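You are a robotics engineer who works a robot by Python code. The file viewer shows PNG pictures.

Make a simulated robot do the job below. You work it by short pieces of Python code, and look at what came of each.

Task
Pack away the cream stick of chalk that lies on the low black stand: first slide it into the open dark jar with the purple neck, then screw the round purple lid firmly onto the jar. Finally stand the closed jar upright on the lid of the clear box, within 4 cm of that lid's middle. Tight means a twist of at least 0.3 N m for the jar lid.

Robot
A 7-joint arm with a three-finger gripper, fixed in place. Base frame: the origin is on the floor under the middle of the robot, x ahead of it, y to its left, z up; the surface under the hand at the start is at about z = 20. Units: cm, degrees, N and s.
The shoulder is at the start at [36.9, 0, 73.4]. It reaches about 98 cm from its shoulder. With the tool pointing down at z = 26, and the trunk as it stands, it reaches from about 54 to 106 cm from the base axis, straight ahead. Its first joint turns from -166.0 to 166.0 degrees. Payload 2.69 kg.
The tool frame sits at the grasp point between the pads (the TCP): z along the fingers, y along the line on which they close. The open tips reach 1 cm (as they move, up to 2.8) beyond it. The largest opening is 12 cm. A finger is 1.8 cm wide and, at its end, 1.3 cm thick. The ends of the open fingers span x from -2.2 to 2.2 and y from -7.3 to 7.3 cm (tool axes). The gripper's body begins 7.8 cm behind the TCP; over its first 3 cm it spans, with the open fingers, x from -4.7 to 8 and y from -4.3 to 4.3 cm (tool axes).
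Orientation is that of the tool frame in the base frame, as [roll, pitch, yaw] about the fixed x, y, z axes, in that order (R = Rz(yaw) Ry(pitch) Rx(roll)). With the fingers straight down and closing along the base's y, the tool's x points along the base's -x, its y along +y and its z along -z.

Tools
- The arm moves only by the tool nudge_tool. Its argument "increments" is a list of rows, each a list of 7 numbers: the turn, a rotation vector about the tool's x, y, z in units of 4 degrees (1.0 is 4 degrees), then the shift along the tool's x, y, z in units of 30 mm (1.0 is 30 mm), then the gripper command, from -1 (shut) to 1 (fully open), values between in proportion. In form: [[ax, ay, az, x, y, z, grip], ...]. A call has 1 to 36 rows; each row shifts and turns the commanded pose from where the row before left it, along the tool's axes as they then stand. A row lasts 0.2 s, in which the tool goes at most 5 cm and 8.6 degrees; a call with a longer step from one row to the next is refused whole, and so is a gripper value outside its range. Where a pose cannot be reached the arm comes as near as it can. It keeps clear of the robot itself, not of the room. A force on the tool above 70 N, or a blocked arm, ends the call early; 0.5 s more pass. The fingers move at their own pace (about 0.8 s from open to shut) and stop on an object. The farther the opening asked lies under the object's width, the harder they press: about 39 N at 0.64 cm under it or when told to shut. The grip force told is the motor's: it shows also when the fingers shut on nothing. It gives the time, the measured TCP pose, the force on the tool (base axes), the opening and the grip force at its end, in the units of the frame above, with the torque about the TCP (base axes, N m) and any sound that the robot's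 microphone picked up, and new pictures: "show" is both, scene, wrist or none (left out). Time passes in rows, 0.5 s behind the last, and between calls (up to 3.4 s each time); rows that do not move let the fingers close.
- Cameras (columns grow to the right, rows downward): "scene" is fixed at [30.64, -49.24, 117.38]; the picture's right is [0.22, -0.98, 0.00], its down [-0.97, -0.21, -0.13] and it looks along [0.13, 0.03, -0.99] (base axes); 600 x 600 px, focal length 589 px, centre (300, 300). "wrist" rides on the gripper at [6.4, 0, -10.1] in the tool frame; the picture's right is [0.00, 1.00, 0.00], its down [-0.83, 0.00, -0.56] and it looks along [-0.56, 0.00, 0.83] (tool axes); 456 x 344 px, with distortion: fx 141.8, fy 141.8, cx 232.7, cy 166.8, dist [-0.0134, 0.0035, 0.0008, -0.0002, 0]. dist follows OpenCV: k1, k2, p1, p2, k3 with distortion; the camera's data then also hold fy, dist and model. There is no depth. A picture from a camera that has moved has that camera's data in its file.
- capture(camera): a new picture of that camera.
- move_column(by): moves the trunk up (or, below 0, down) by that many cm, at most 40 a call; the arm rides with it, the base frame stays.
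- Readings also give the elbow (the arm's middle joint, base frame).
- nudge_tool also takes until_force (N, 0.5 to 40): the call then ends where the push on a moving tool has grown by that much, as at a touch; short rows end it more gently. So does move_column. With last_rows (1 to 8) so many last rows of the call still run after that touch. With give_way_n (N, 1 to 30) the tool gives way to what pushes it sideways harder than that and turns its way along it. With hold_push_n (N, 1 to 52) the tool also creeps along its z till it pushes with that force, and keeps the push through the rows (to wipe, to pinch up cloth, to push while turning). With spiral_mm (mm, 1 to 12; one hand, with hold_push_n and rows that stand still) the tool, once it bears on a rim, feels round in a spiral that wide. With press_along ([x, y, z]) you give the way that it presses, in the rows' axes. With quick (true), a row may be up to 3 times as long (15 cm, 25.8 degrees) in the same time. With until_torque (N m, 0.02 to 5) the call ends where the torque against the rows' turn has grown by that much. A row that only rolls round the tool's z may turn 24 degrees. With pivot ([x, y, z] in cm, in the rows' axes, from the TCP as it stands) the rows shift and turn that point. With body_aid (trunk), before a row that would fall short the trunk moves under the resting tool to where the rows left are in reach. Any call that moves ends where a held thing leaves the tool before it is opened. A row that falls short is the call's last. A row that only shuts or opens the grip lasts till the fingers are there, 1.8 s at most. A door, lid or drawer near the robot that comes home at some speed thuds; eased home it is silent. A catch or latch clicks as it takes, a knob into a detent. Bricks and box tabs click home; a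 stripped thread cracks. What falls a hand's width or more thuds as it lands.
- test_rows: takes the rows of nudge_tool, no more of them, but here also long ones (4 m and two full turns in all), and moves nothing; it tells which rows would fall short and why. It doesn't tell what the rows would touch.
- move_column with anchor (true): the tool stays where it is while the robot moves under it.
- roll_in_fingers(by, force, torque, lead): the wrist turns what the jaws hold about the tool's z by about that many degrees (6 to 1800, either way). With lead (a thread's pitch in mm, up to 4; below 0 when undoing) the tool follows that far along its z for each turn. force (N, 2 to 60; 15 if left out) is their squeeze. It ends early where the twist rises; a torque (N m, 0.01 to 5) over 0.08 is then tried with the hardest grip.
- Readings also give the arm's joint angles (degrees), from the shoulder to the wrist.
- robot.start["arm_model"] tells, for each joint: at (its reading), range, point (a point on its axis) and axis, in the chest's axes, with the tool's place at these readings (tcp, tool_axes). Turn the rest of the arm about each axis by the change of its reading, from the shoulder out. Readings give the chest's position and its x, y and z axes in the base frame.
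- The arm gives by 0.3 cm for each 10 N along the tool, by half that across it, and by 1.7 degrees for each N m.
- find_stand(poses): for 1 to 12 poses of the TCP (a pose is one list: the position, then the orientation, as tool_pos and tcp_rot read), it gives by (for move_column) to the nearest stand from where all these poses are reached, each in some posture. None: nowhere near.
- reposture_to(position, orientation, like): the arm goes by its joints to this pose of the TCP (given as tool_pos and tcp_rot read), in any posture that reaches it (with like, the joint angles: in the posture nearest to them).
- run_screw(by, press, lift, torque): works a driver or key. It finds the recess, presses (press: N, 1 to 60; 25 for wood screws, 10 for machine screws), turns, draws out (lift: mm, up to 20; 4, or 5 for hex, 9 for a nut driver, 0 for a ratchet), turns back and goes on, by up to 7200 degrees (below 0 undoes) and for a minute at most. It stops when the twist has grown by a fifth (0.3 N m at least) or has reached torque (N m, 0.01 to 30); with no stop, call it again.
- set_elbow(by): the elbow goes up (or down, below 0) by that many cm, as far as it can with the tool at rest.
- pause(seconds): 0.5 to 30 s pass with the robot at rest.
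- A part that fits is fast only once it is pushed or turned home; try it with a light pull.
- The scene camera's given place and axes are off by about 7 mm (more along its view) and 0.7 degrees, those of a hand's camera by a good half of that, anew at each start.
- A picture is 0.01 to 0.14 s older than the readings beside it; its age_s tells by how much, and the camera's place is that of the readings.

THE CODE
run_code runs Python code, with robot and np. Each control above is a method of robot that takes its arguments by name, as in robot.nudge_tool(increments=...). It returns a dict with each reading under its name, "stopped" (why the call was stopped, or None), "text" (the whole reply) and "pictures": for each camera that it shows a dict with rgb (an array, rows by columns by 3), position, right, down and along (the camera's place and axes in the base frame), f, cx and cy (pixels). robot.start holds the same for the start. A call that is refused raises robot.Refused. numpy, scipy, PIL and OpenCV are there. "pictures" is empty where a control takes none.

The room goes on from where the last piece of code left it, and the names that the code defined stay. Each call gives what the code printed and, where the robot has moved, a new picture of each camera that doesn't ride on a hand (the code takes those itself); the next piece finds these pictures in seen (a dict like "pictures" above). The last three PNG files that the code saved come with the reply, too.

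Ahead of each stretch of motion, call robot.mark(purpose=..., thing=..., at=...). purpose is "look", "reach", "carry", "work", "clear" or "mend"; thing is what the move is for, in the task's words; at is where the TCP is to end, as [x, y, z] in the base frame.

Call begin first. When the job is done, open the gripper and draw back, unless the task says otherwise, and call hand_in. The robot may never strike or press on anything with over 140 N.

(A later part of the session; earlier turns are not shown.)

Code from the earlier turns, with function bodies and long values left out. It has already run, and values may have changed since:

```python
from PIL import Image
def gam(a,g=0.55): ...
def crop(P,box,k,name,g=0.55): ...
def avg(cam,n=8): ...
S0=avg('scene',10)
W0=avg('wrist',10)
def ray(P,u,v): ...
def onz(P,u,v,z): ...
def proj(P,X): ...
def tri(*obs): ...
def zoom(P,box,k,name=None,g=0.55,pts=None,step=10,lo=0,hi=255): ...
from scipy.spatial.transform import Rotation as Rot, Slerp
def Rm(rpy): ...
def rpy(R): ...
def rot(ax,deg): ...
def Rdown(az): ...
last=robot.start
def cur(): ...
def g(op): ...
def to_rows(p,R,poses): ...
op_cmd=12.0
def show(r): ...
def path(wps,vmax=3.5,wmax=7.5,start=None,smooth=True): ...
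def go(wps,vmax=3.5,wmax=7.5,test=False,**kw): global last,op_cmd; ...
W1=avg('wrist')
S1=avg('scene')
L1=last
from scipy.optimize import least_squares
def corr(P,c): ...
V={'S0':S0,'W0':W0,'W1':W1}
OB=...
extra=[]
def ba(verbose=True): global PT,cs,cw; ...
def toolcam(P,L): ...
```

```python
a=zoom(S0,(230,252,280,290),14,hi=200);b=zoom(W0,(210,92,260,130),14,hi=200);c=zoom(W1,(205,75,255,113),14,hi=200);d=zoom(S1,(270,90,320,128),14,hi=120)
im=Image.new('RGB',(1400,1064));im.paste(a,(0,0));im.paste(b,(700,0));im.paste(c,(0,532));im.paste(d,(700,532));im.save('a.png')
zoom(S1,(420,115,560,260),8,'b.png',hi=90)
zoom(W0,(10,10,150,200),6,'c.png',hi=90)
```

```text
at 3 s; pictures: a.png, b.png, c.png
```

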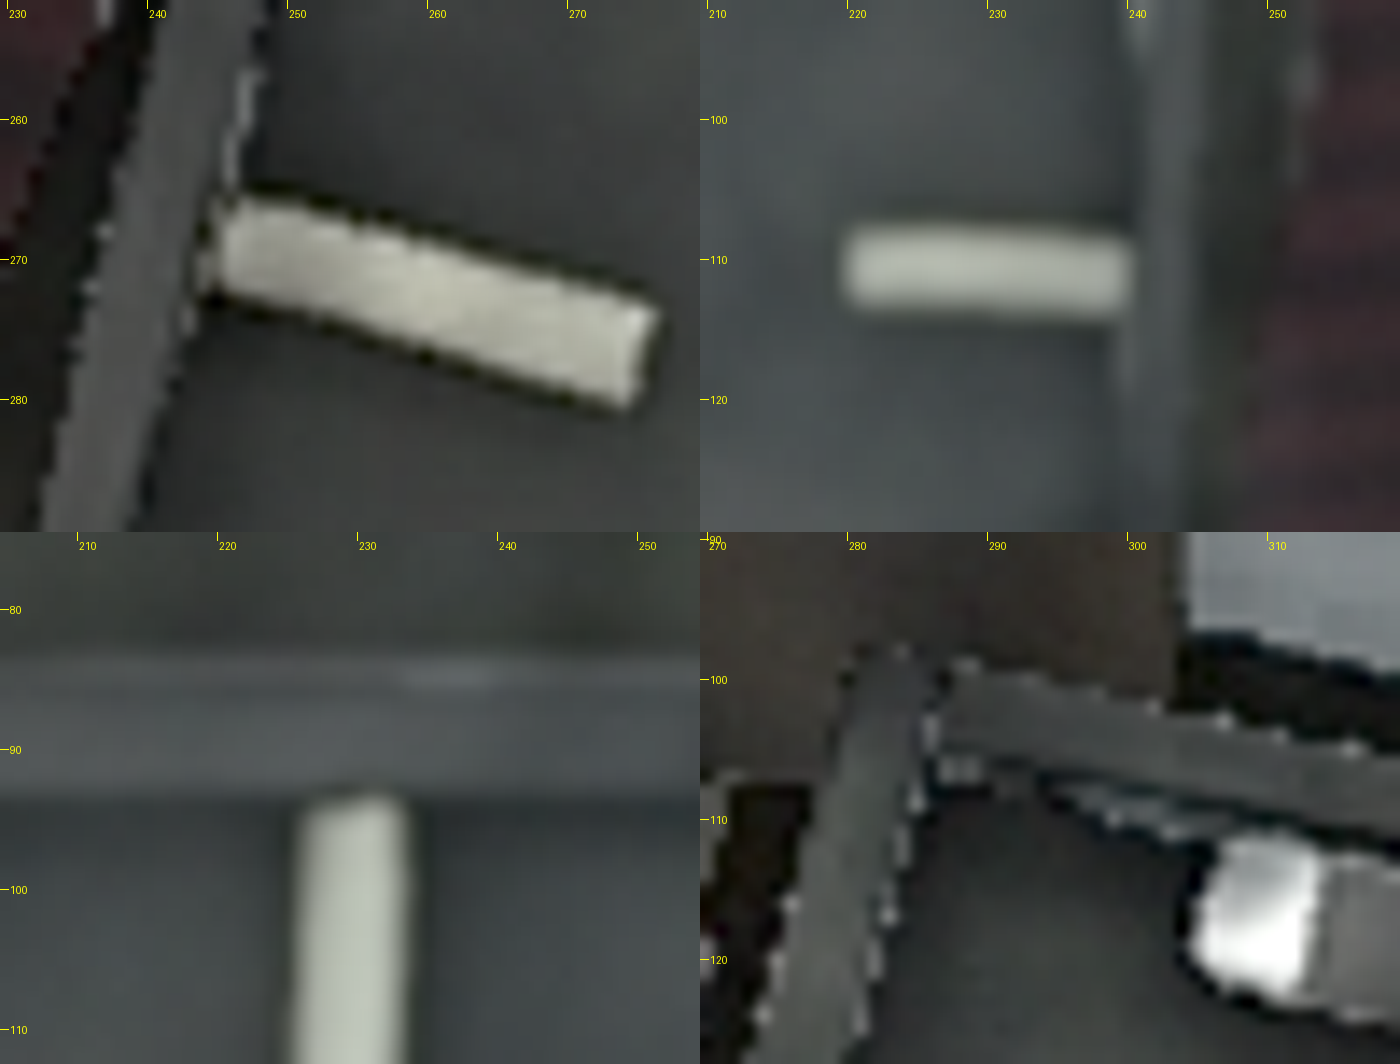

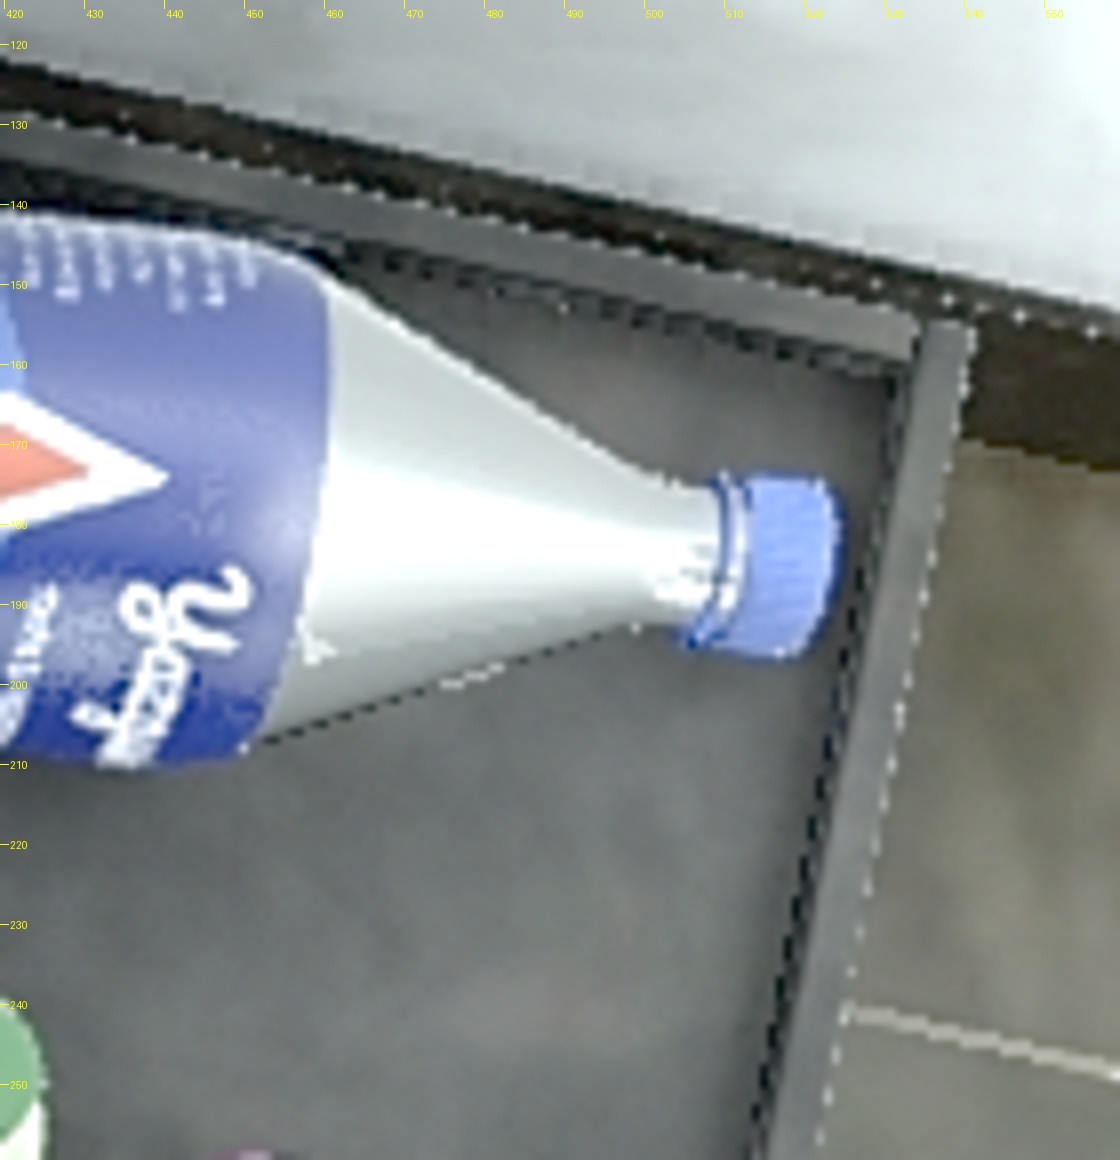

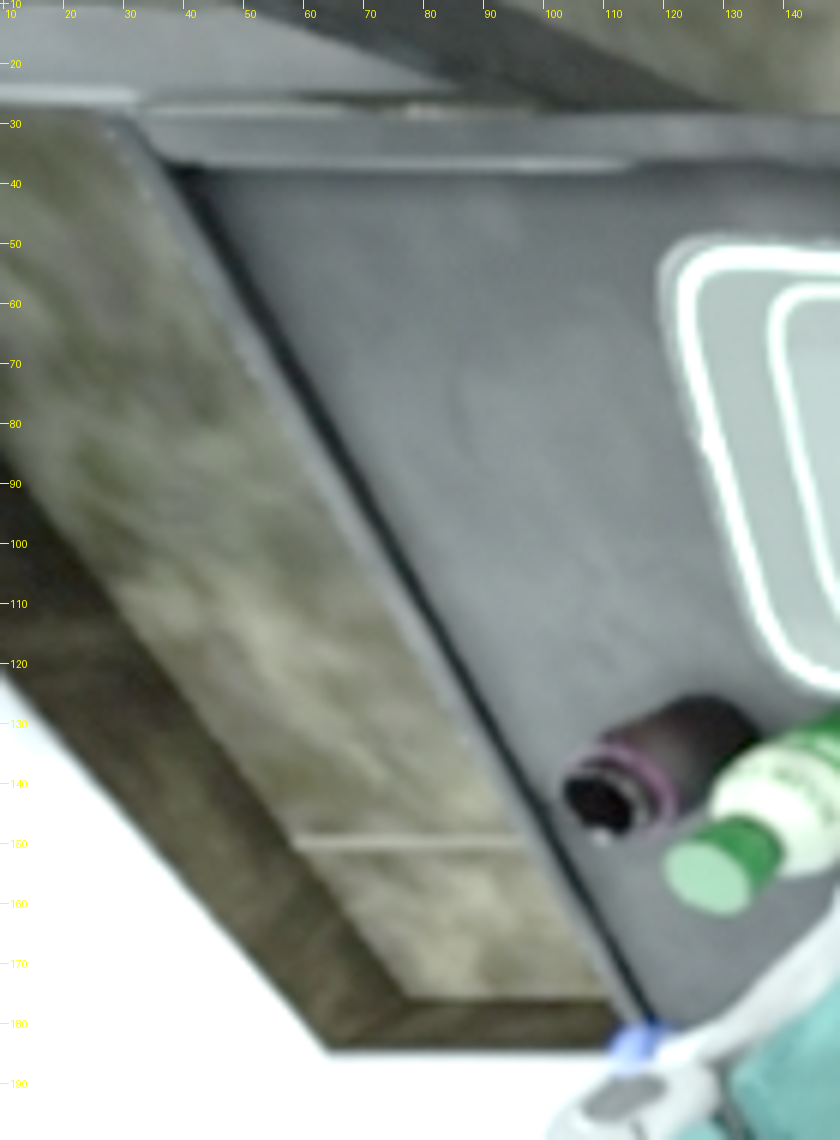

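```python
def camtcp(P):
    y=np.array(P['right']);a=np.radians(33.75)
    z=np.cos(a)*P['along']-np.sin(a)*P['down'];x=np.cross(y,z);R=np.stack([x,y,z],1)
    return P['position']-R@[6.4,0,-10.1],R
for P in(W0,W1): q,Q=camtcp(P);print(q,rpy(Q))
cmd=[np.array([46.57,-40.15,36.1]),Rdown(90)]
def cur(): return cmd[0].copy(),cmd[1].copy()
def go(wps,vmax=3.5,wmax=7.5,test=False,tail=0,**kw):
    global last,op_cmd
    ps=path(wps,vmax,wmax);ps+=[ps[-1]]*tail
    rows=to_rows(*cur(),ps)
    if test: print(len(rows),robot.test_rows(increments=rows)['text']); return ps
    last=robot.nudge_tool(increments=rows,**kw); op_cmd=wps[-1][2]; print(last['text'])
    print('meas-cmd',np.array(last['tool_pos'])-ps[-1][0],np.degrees(Rot.from_matrix(Rm(last['tcp_rot'])@ps[-1][1].T).as_rotvec()))
    if last['stopped']: cmd[:]=[np.array(last['tool_pos']),Rm(last['tcp_rot'])]
    else: cmd[:]=[ps[-1][0],ps[-1][1]]
    return last
go([([46.03,-39.95,25.3],Rdown(87.3),3.2)],vmax=3)
W2=avg('wrist');L2=last;q,Q=camtcp(W2);print(q,rpy(Q))
zoom(W2,(0,0,456,344),3,'a.png',step=20)
zoom(W2,(180,85,340,190),8,'b.png')
```

```text
[ 44.8  -37.79  50.18] [ 179.95   -0.06 -179.79]
[ 46.58 -40.09  36.04] [179.78  -0.15  90.24]
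time_s: 5.6
tool_pos: [45.98, -39.91, 25.52]
tcp_rot: [180.0, -0.1, 87.3]
wrist_force: [0.0, 0.1, 0.2]
wrist_torque: [0.0, -0.01, 0.0]
opening: 3.08
gripper_force: 0.1
joint angles: [78.2, 68.6, 1.1, 112.7, 37.0, -1.5, -22.3]
elbow: [44.54, -37.24, 84.07]
joints allow a turn about the tool's z of: [260.0, -280.0]
trunk travel left (down, up): [-3.0, 55.6]
chest position: [37.03, -0.06, 73.22]
chest axes: [[1.0, 0.0, -0.0011], [0.0, 1.0, 0.0009], [0.0011, -0.0009, 1.0]]
meas-cmd [-0.05  0.04  0.22] [ 0.1 -0.   0. ]
[ 46.   -40.    25.67] [-179.97   -0.15   87.6 ]
at 6 s; pictures: scene, a.png, b.png
```

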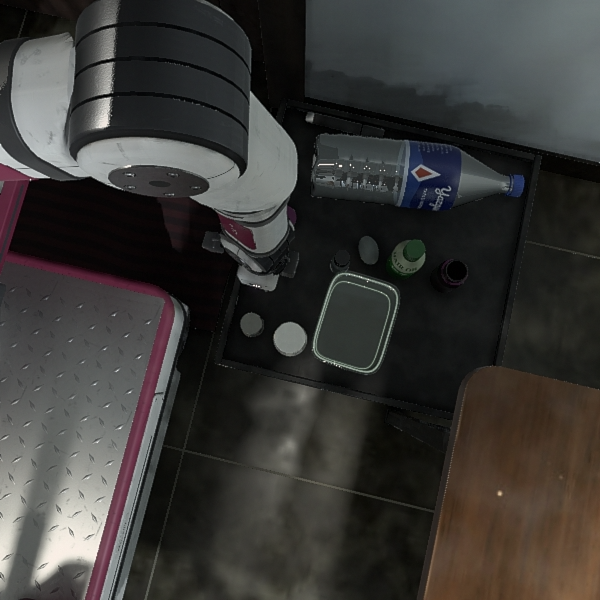

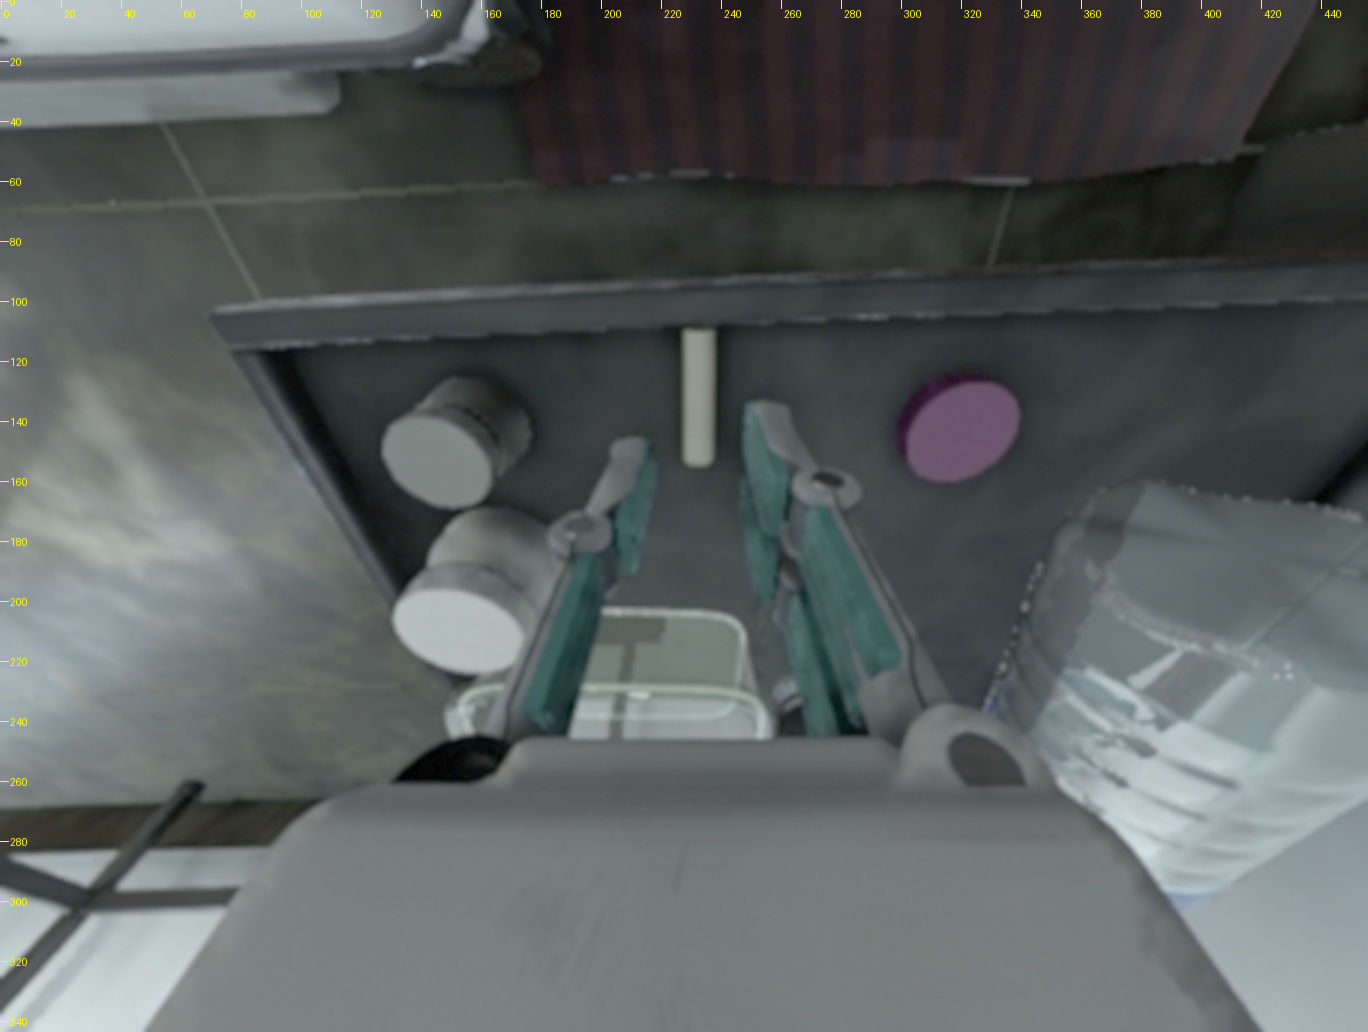

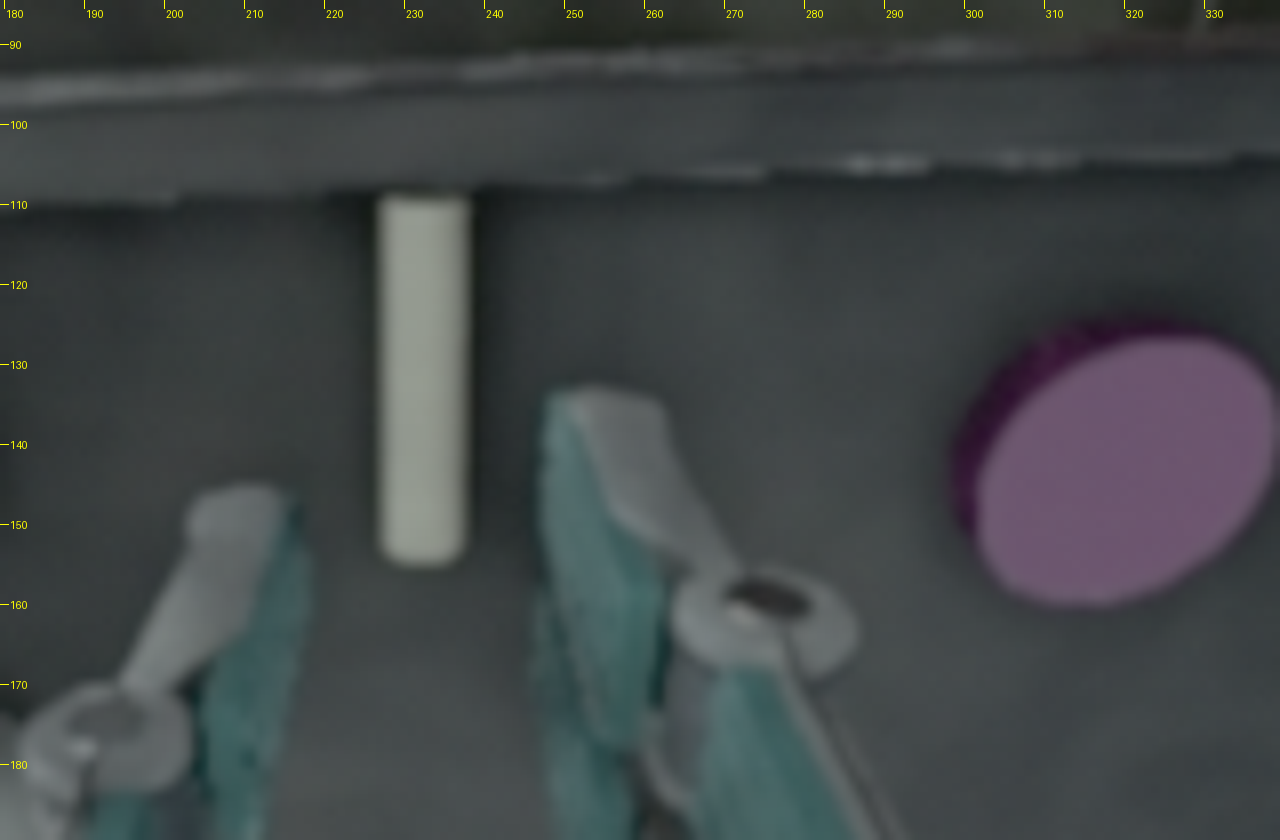

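```python
V['W2']=W2
OB['lid']['W2']=(320.2,143.6);OB['grey']['W2']=(145,153.8);OB['white']['W2']=(152.5,210.8);OB['chalk']['W2']=(232.2,153.8);OB['rimc']['W2']=(87,116)
ba()
C=corr(W2,cw)
for z in(19.8,20.1,20.4): print(onz(C,232.2,153.8,z),onz(C,232.5,109,z),onz(C,238,130,z)-onz(C,226.8,130,z))
q,Q=camtcp(W2)
print(proj(C,[q+Q@np.array(t) for t in([2.2,1.54,2.8],[2.2,2.84,2.8],[.9,-1.54,2.8],[-.9,-1.54,2.8],[-2.2,1.54,2.8])]))
```

```text
cs [-0.32 -0.05  1.29  0.18 -0.23 -0.53] [0.44 0.4  0.66 0.25 0.27 0.34] 
cw [ 0.11 -0.63 -0.69 -0.22 -0.05  0.17] [0.12 0.3  0.43 0.2  0.23 0.28] cost 13.507223324827642 max 2.3156015519731548
lid [ 56.15 -39.94  21.08] [0.13 0.1  0.56]
grey [ 37.5  -39.01  23.73] [0.08 0.08 0.53]
white [ 36.58 -45.53  25.3 ] [0.09 0.09 0.52]
small [ 50.23 -50.63  27.63] [0.11 0.11 0.56]
chalk [ 46.01 -40.95  20.91] [0.07 0.08 0.55]
mouth [ 52.   -67.94  28.58] [0.2  0.26 0.64]
oil [ 52.52 -60.47  33.76] [0.18 0.2  0.61]
rimc [ 31.29 -35.67  21.11] [0.1  0.1  0.53]
[ 45.96 -41.55  19.8 ] [ 46.25 -36.04  19.8 ] [ 1.31 -0.06  0.  ]
[ 45.97 -41.39  20.1 ] [ 46.25 -35.98  20.1 ] [ 1.29 -0.06  0.  ]
[ 45.98 -41.22  20.4 ] [ 46.26 -35.92  20.4 ] [ 1.27 -0.06  0.  ]
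[[247.5  134.87]
 [260.89 134.84]
 [216.63 147.11]
 [217.72 162.06]
 [245.39 171.62]]
at 6 s; pictures: none, as the robot has not moved
```

```python
def raw(rows,**kw):
    global last,op_cmd
    last=robot.nudge_tool(increments=rows,**kw);op_cmd=(rows[-1][6]+1)*6;print(last['text'])
    cmd[:]=[np.array(last['tool_pos']),Rm(last['tcp_rot'])];return last
def dz(d,op): return [0,0,0,0,0,d/3,g(op)]
raw([dz(.5,3.2)]*4+[dz(.13,3.2)]*12,until_force=3)
W3=avg('wrist');L3=last;q,Q=camtcp(W3);print(q,rpy(Q))
zoom(W3,(180,85,360,200),7,'b.png')
```

```text
time_s: 8.1
tool_pos: [45.99, -39.89, 22.9]
tcp_rot: [180.0, -0.1, 87.3]
wrist_force: [0.0, -0.2, -0.9]
wrist_torque: [0.0, 0.0, -0.01]
opening: 3.08
gripper_force: 0.0
joint angles: [78.9, 72.5, 1.9, 109.9, 36.5, -2.9, -22.2]
elbow: [44.38, -37.76, 81.48]
joints allow a turn about the tool's z of: [270.0, -310.0]
trunk travel left (down, up): [-3.0, 55.6]
chest position: [37.03, -0.07, 73.22]
chest axes: [[1.0, 0.0, -0.0011], [0.0, 1.0, 0.0009], [0.0011, -0.0009, 1.0]]
stopped in row 10: the force on the tool changed by as much as was asked; the commanded pose now lies on the row's line, as far along as the tool got
[ 46.   -39.88  22.94] [-179.91   -0.08   87.62]
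at 8 s; pictures: scene, b.png
```

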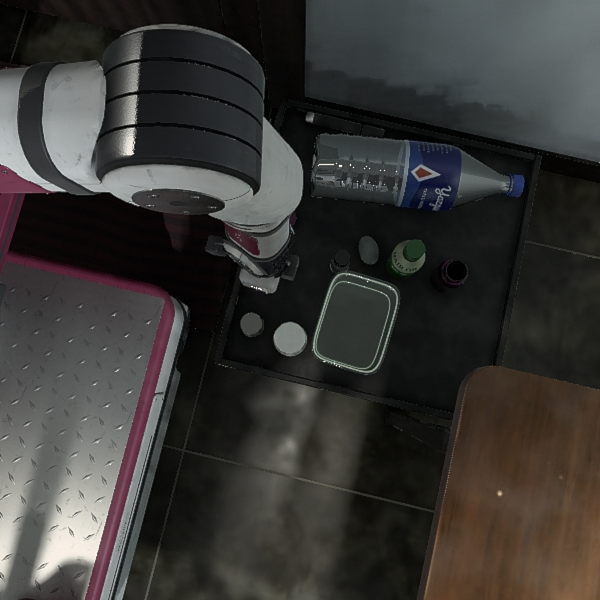

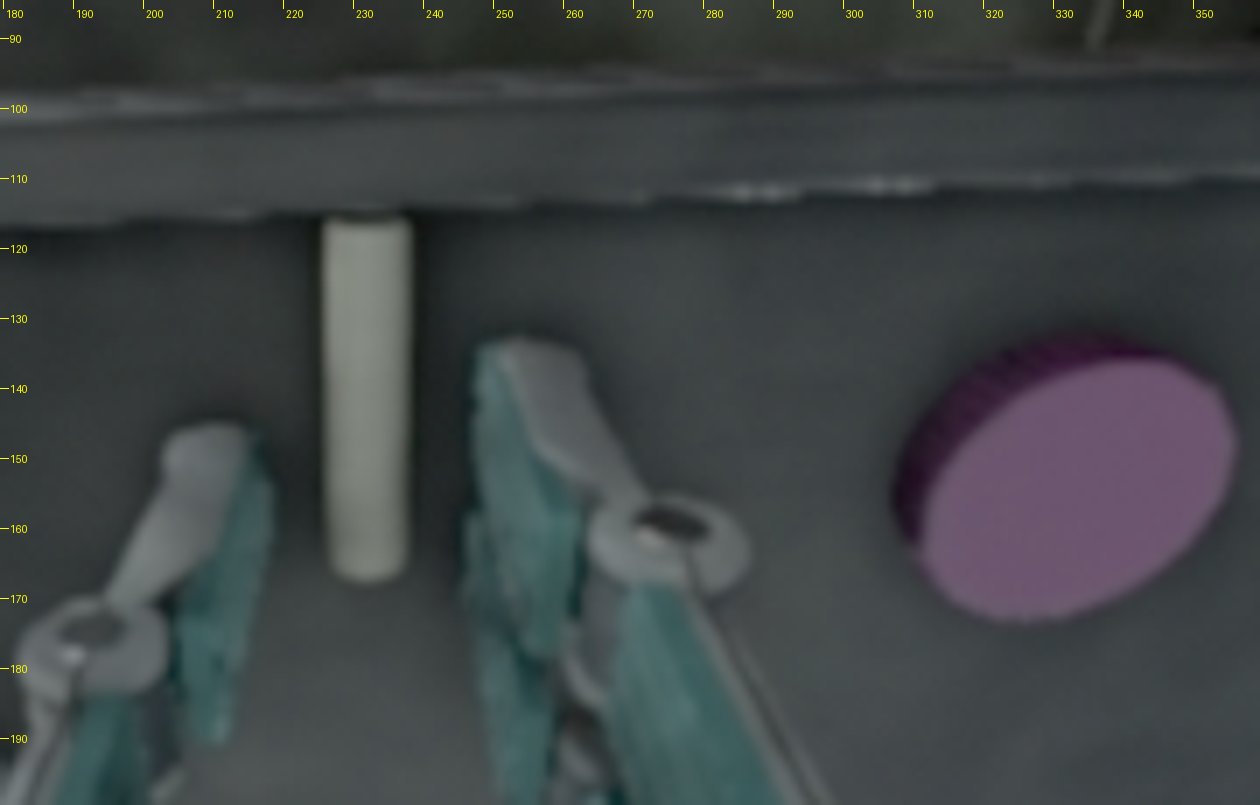

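```python
raw([dz(-.04,2.0),dz(0,.8),dz(0,.8)])
W4=avg('wrist');L4=last
zoom(W4,(180,85,360,200),7,'b.png')
V['W3']=W3
OB['lid']['W3']=(333.3,155.0);OB['chalk']['W3']=(232,165.3)
extra.append(lambda a,b,P:[(P['chalk'][2]-20.7)/.12])
ba()
```

```text
time_s: 9.3
tool_pos: [45.91, -39.92, 22.85]
tcp_rot: [-179.9, 0.2, 87.4]
wrist_force: [-0.4, -0.3, 1.0]
mean force: [0.59, 0.01, 0.42]
wrist_torque: [0.02, 0.02, -0.02]
opening: 1.06
gripper_force: 20.3
joint angles: [79.1, 72.4, 2.1, 110.2, 36.4, -3.6, -22.2]
elbow: [44.04, -37.78, 81.61]
joints allow a turn about the tool's z of: [270.0, -310.0]
trunk travel left (down, up): [-3.0, 55.6]
chest position: [37.02, -0.07, 73.22]
chest axes: [[1.0, 0.0, -0.0011], [0.0, 1.0, 0.0009], [0.0011, -0.0009, 1.0]]
cs [-0.33 -0.07  0.95  0.15 -0.19 -0.52] [0.44 0.4  0.54 0.24 0.27 0.34] 
cw [ 0.12 -0.57 -0.75 -0.12 -0.08  0.13] [0.11 0.13 0.18 0.19 0.22 0.27] cost 17.926356295626185 max 2.5137550519260192
lid [ 56.23 -39.97  20.93] [0.12 0.09 0.21]
grey [ 37.46 -39.03  23.75] [0.08 0.08 0.19]
white [ 36.55 -45.57  25.32] [0.08 0.09 0.19]
small [ 50.25 -50.7   27.59] [0.1  0.11 0.23]
chalk [ 46.   -40.99  20.69] [0.07 0.08 0.12]
mouth [ 52.03 -68.09  28.52] [0.2  0.23 0.34]
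oil [ 52.56 -60.58  33.71] [0.17 0.18 0.3 ]
rimc [ 31.23 -35.68  21.13] [0.1 0.1 0.2]
at 9 s; pictures: scene, b.png
```

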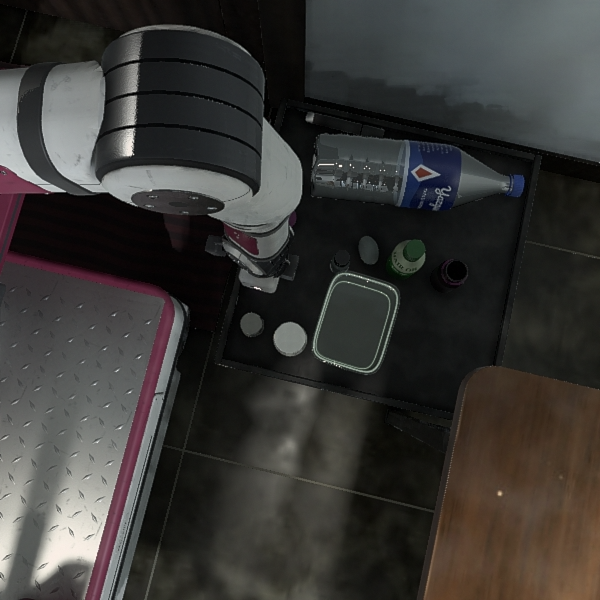

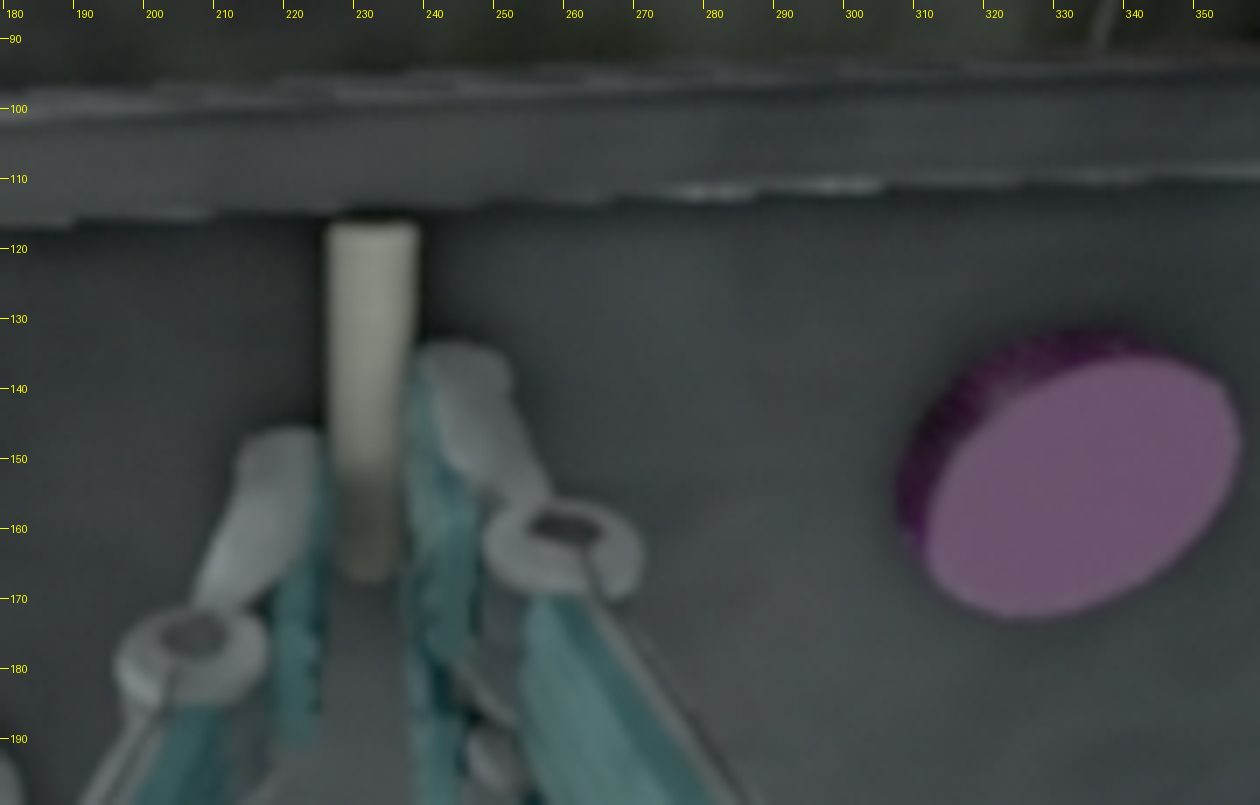

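```python
def grid(x,y,z,n=5): return np.array(np.meshgrid(np.linspace(*x,n),np.linspace(*y,n),np.linspace(*z,n))).reshape(3,-1).T
def hand(op,chalk=True):
    h=op/2
    a=[grid((-2.2,2.2),(h,h+1.3),(0,2.8)),grid((-.9,.9),(-h-1.3,-h),(0,2.8)),grid((-2.4,2.4),(h,h+2.4),(-3,0)),grid((-1.1,1.1),(-h-2.4,-h),(-3,0)),
       grid((-2.4,2.4),(-max(4,h+2.4),max(4,h+2.4)),(-7.8,-3)),grid((-4.7,8),(-4.3,4.3),(-10.8,-7.8),8),grid((4,9),(-2.5,2.5),(-13.5,-9)),grid((-5.5,5.5),(-5.5,5.5),(-22,-10.8),8)]
    if chalk:a.append(grid((-1,4.3),(-.6,.6),(1.5,2.8)))
    return np.vstack(a)
def dcyl(X,c,r,z1):
    d=np.hypot(X[:,0]-c[0],X[:,1]-c[1])-r;e=X[:,2]-z1
    return np.where((d<0)&(e<0),np.maximum(d,e),np.hypot(np.maximum(d,0),np.maximum(e,0))).min()
def dbox(X,lo,hi): return np.linalg.norm(np.maximum(0,np.maximum(np.array(lo)-X,X-np.array(hi))),axis=1).min()
def clear(ps,chalk=True):
    out={}
    for p,R,op in ps:
        X=p+hand(max(op,1.1),chalk)@R.T
        for k,v in dict(oil=dcyl(X,PT['oil'],2.75,30.3),oilcap=dcyl(X,PT['oil'],1.6,33.8),small=dcyl(X,PT['small'],1.7,27.7),box=dbox(X,[33.5,-62,20],[49.7,-49.3,25]),white=dcyl(X,PT['white'],2.8,25.4),water=dbox(X,[60,-79,20],[71,-44,29.5])).items(): out[k]=round(min(out.get(k,99),float(v)),1)
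    print(out)
Rj=rot([0,0,1],58)@rot([1,0,0],-72)@Rdown(90)
M=PT['mouth'].copy()
pin=M-Rj@np.array([2.95,0,2.15]);print(pin,Rj)
clear([(pin,Rj,2.6)])
print('finger low',(pin+Rj@[2.2,0,2.8])-M,'tip',pin+Rj@[4.2,0,2.15]-M)
p,R=cur()
sl=Slerp([0,1],Rot.from_matrix([R,Rj]))
wps=[(p+[0,-.5,4],R,.8),(p+[-.5,-3,11],sl(.15).as_matrix(),.8),([44.5,-56,39],sl(.65).as_matrix(),.8),(pin+[-3.5,1.5,6],sl(.92).as_matrix(),.8),(pin+[0,0,5],Rj,.8)]
ps=go(wps,test=True);clear(ps)
```

```text
[ 51.07 -67.49  31.99] [[-0.26  0.53  0.81]
 [ 0.16  0.85 -0.5 ]
 [-0.95  0.   -0.31]]
{'oil': 0.2, 'oilcap': 1.1, 'small': 7.3, 'box': 1.2, 'white': 8.3, 'water': 5.5}
finger low [ 0.72 -0.45  0.51] tip [-0.33  0.2  -1.19]
15 every row is in reach
{'oil': 3.7, 'oilcap': 2.2, 'small': 5.1, 'box': 6.0, 'white': 4.0, 'water': 7.7}
at 9 s; pictures: scene
```

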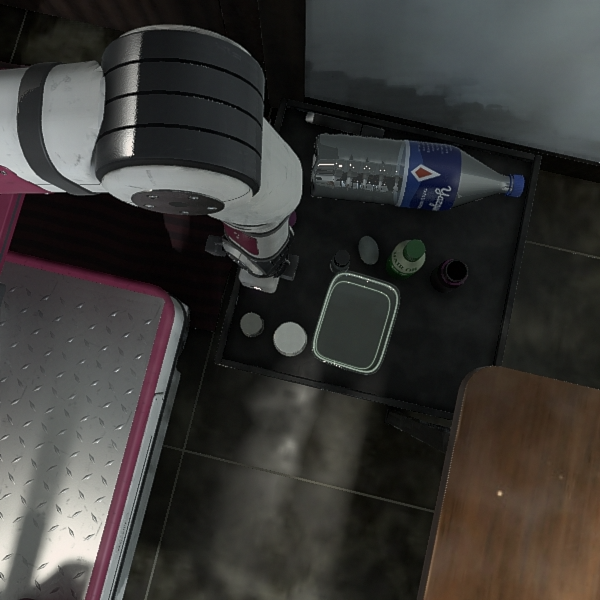

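```python
Rj=rot([0,0,1],66)@rot([1,0,0],-71)@Rdown(90)
pin=M-Rj@np.array([2.95,0,2.15]);clear([(pin,Rj,2.6)])
sl=Slerp([0,1],Rot.from_matrix([R,Rj]))
wps=[(p+[0,-.5,4],R,.8),(p+[-.5,-3,11],sl(.15).as_matrix(),.8),([44.5,-55,39],sl(.65).as_matrix(),.8),(pin+[-3.0,2.5,6.5],sl(.93).as_matrix(),.8),(pin+[-.3,0,5],Rj,.8)]
ps=go(wps,vmax=3,wmax=6,test=True);clear(ps)
t=robot.test_rows(increments=to_rows(*cur(),ps))['text']
if t.startswith('every row'):
    robot.mark(purpose='carry',thing='cream stick of chalk',at=[float(v) for v in pin])
    go(wps,vmax=3,wmax=6)
    W5=avg('wrist');L5=last;S5=avg('scene');q,Q=camtcp(W5);print(q,rpy(Q))
    zoom(W5,(0,0,456,344),3,'a.png',step=20)
    zoom(S5,(330,220,500,400),6,'b.png')
```

```text
{'oil': 0.6, 'oilcap': 1.6, 'small': 9.3, 'box': 1.4, 'white': 9.8, 'water': 5.7}
19 every row is in reach
{'oil': 3.7, 'oilcap': 2.4, 'small': 5.1, 'box': 5.9, 'white': 3.9, 'water': 8.1}
time_s: 13.8
tool_pos: [50.75, -67.5, 36.81]
tcp_rot: [178.6, 71.2, 154.6]
wrist_force: [0.3, 0.1, -0.4]
wrist_torque: [0.0, -0.02, -0.02]
opening: 1.06
gripper_force: 20.7
joint angles: [132.1, 114.5, 79.5, 68.9, -27.3, 32.0, -93.1]
elbow: [15.72, -28.82, 56.33]
joints allow a turn about the tool's z of: [320.0, -80.0]
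trunk travel left (down, up): [-3.0, 55.6]
chest position: [37.0, -0.07, 73.2]
chest axes: [[1.0, 0.0, -0.0008], [0.0, 1.0, 0.001], [0.0008, -0.001, 1.0]]
meas-cmd [-0.    0.16 -0.2 ] [ 0.33 -0.37 -0.08]
[ 50.69 -67.61  36.81] [179.55  71.26 155.46]
at 14 s; pictures: scene, a.png, b.png
```

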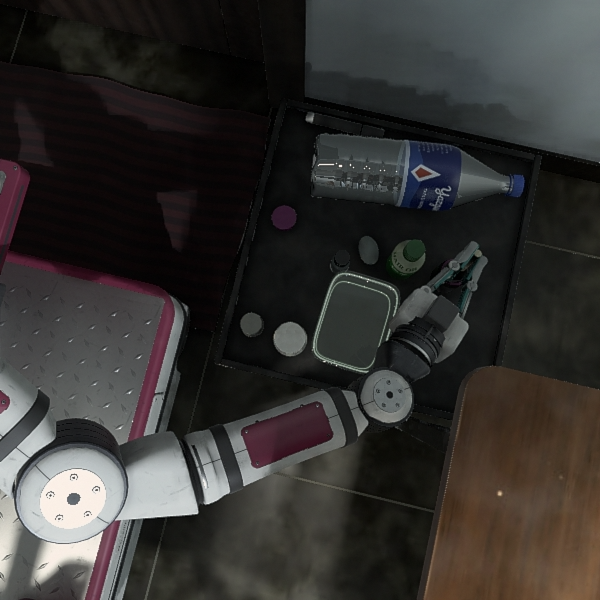

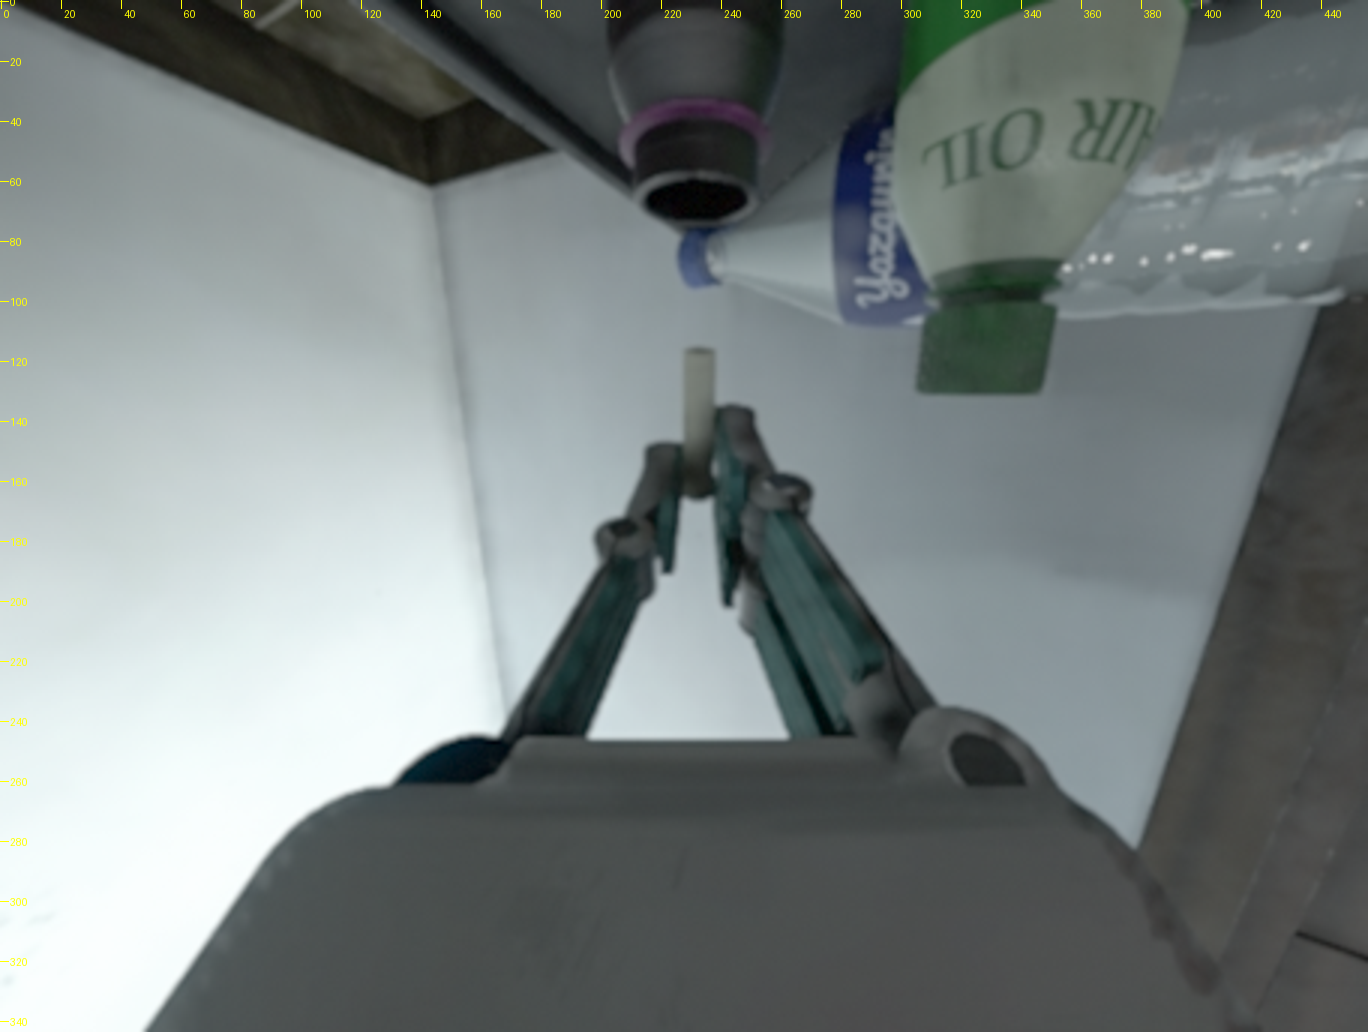

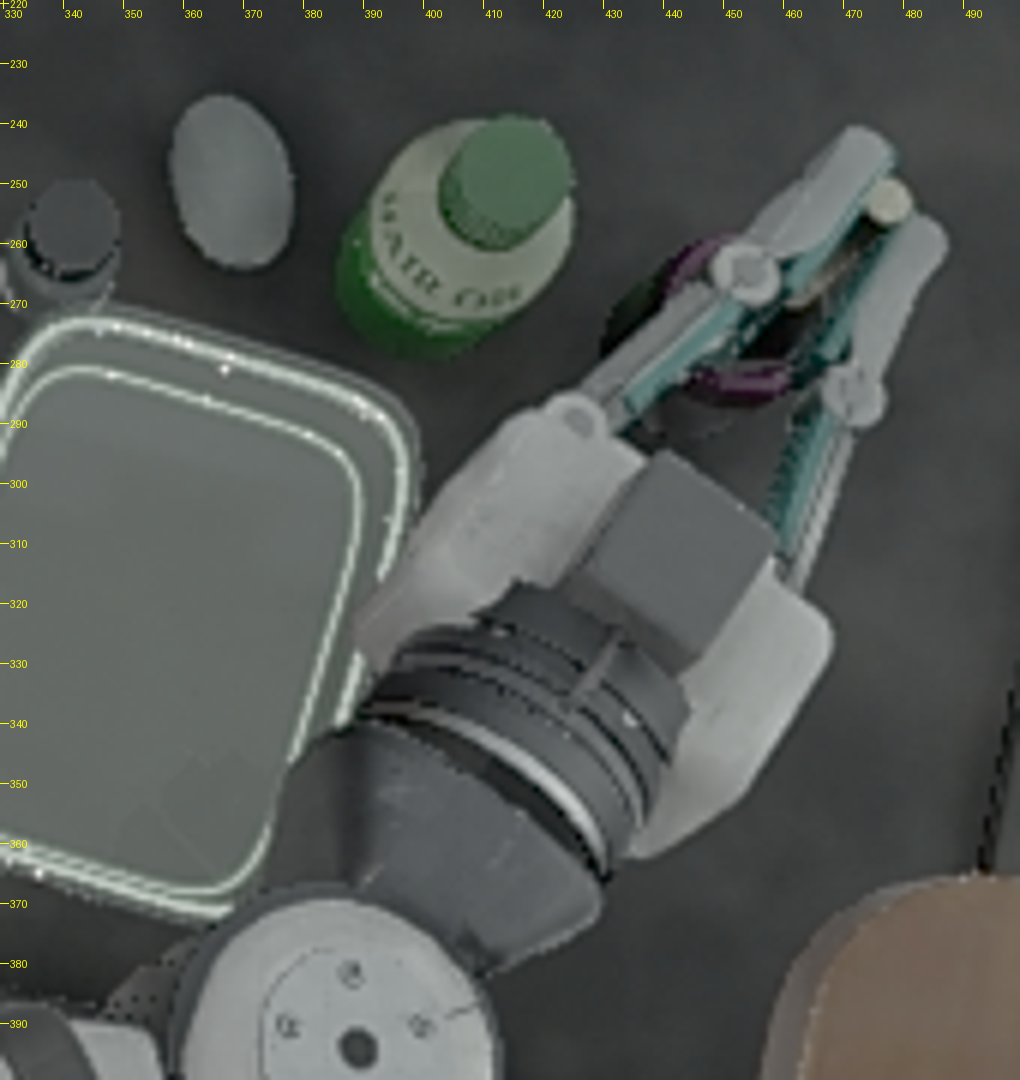

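```python
def circ(c,r,n=60): t=np.linspace(0,2*np.pi,n,endpoint=False);return np.array(c)+r*np.stack([np.cos(t),np.sin(t),0*t],1)
C=corr(W5,cw)
zoom(W5,(190,0,275,85),12,'a.png',pts=np.vstack([proj(C,circ(M,1.75))]),step=5)
zoom(W5,(200,105,265,175),12,'b.png',step=5)
zoom(S0,(425,250,475,297),20,'c.png',g=.45,step=5,pts=proj(corr(S0,cs),circ(M,1.75)))
q,Q=camtcp(W5);print(proj(corr(S5,cs),q+Q@[-1.05,0,2.2]))
```

```text
[[477.63 253.13]]
at 14 s; pictures: a.png, b.png, c.png
```

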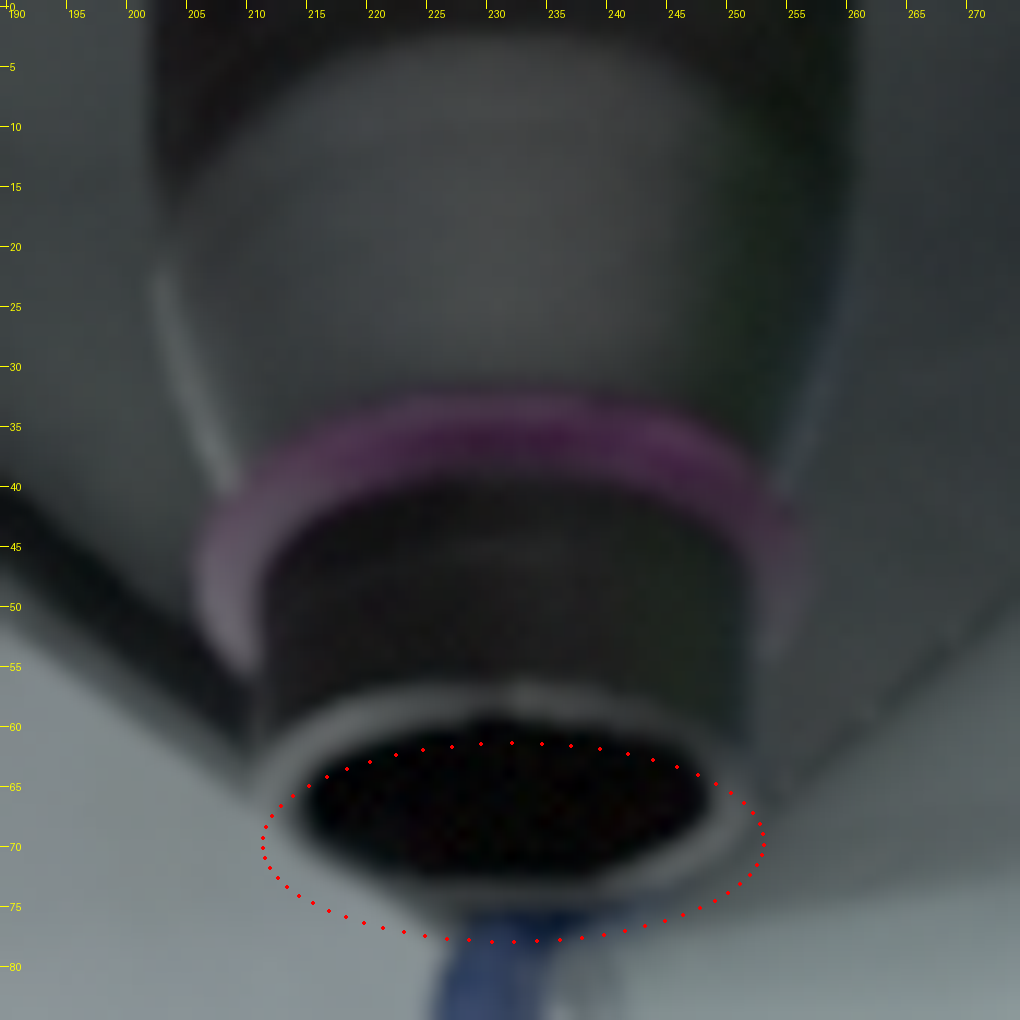

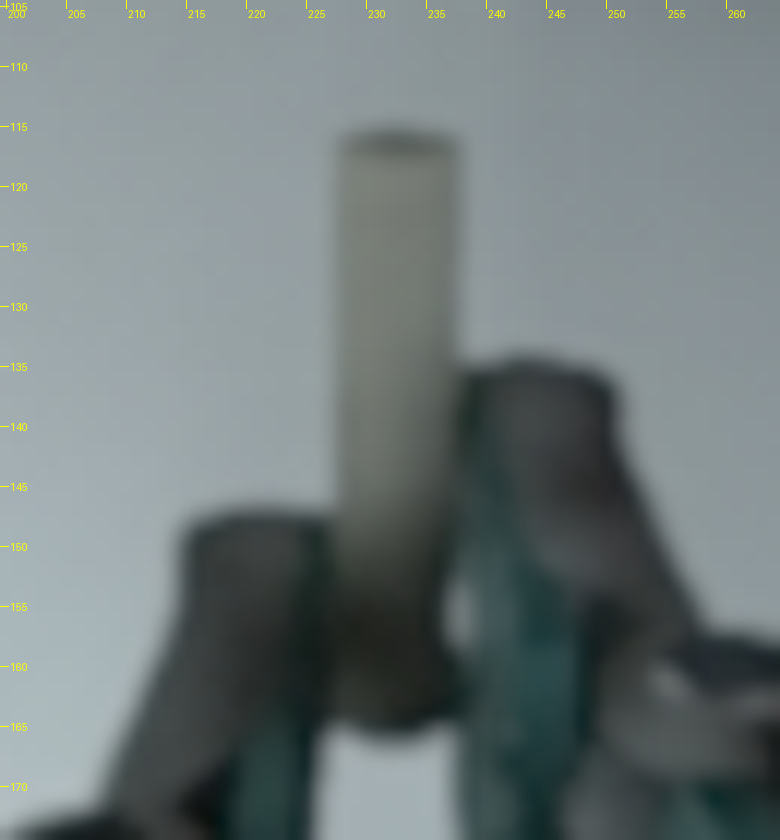

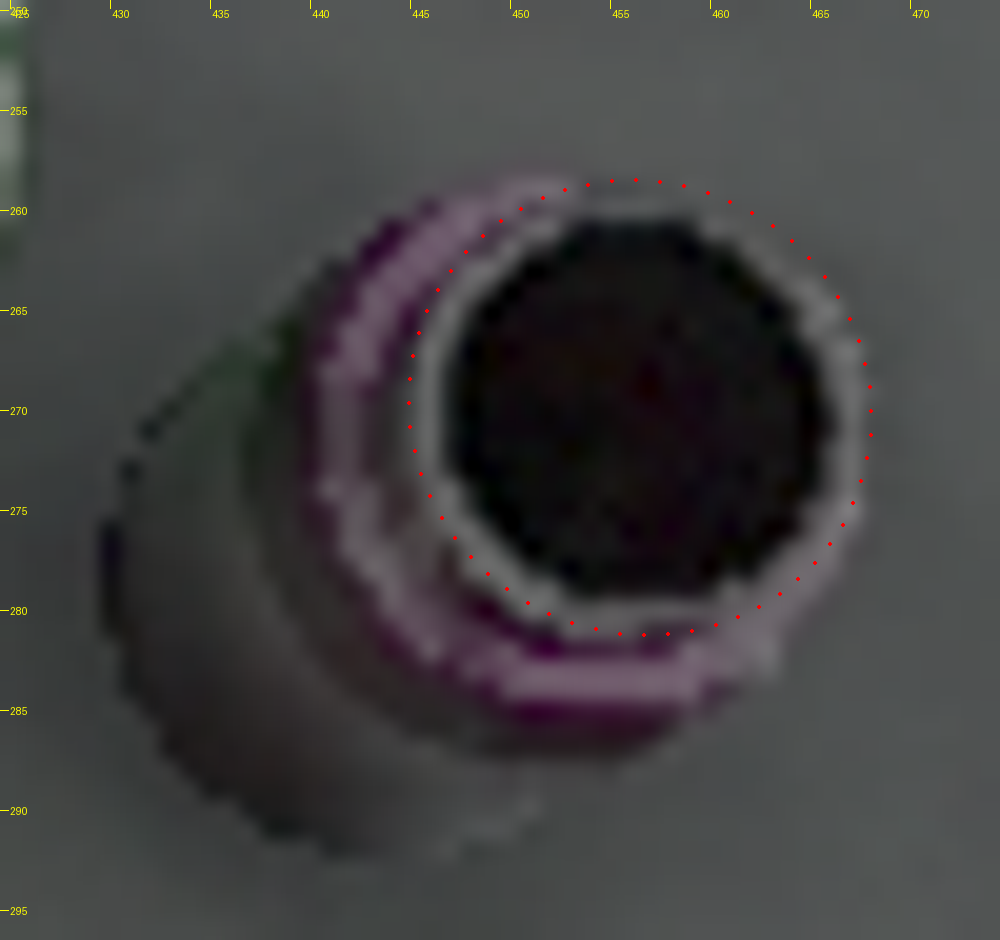

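```python
def ecorr(P,c,r):
    e=proj(P,circ(c,r,200));return proj(P,c)[0]-(e.min(0)+e.max(0))/2
V['W5']=W5
OB['mouth']['W5']=tuple(np.array([231.5,66.3])+ecorr(C,M,1.43))
OB['mouth']['S0']=(456.4,269.9)
OB['oil']['W5']=(326,130)
q5,Q5=camtcp(W5)
extra.append(lambda a,b,P:(proj(corr(S5,a),q5+Q5@[-1.05,0,2.2])[0]-[477.7,253.2])/.9)
ba()
C=corr(W5,cw);M=PT['mouth'].copy()
for r in(1.4,1.45,1.7,1.75):
    e=proj(C,circ(M,r,200));f=proj(corr(S0,cs),circ(M,r,200));print(r,e.min(0),e.max(0),f.min(0),f.max(0))
o,d=ray(C,232.6,116.5);o=Q5.T@(o-q5);d=Q5.T@d;print('chalk end in tool',o+d*(2.2-o[2])/d[2])
pin=M-Rj@np.array([2.9,0,2.2])+[-.08,.04,0];print(pin,cur()[0]);clear([(pin,Rj,2.2)])
print('finger low',(pin+Rj@[2.2,0,2.8])-M,'tip',pin+Rj@[4.2,0,2.2]-M)
go([(pin-Rj[:,0]*2.0,Rj,.8),(pin,Rj,.8)],vmax=.8,test=True);
```

```text
cs [-0.32 -0.12  0.99  0.1  -0.19 -0.49] [0.42 0.39 0.26 0.24 0.26 0.19] 
cw [ 0.1  -0.61 -0.6  -0.05 -0.07  0.18] [0.08 0.12 0.09 0.18 0.15 0.18] cost 18.844412907999853 max 2.1386623877360003
lid [ 56.21 -40.    20.78] [0.09 0.08 0.17]
grey [ 37.46 -39.04  23.61] [0.07 0.07 0.15]
white [ 36.54 -45.58  25.16] [0.07 0.08 0.13]
small [ 50.25 -50.72  27.42] [0.08 0.08 0.18]
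chalk [ 45.98 -40.98  20.63] [0.06 0.07 0.11]
mouth [ 52.04 -68.17  28.26] [0.12 0.08 0.1 ]
oil [ 52.62 -60.66  33.36] [0.1  0.05 0.1 ]
rimc [ 31.22 -35.69  20.97] [0.09 0.07 0.14]
1.4 [214.65  59.12] [248.45  73.39] [447.26 260.93] [465.72 279.08]
1.45 [214.04  58.8 ] [249.06  73.59] [446.93 260.61] [466.05 279.41]
1.7 [210.96  57.14] [252.12  74.58] [445.29 259.  ] [467.7  281.04]
1.75 [210.34  56.8 ] [252.74  74.77] [444.96 258.67] [468.03 281.36]
chalk end in tool [4.09 0.09 2.2 ]
[ 50.92 -67.66  31.72] [ 50.75 -67.66  37.01]
{'oil': 0.8, 'oilcap': 1.7, 'small': 9.3, 'box': 1.1, 'white': 9.6, 'water': 5.8}
finger low [ 0.65 -0.28  0.47] tip [-0.47  0.21 -1.23]
8 every row is in reach
at 14 s; pictures: scene
```

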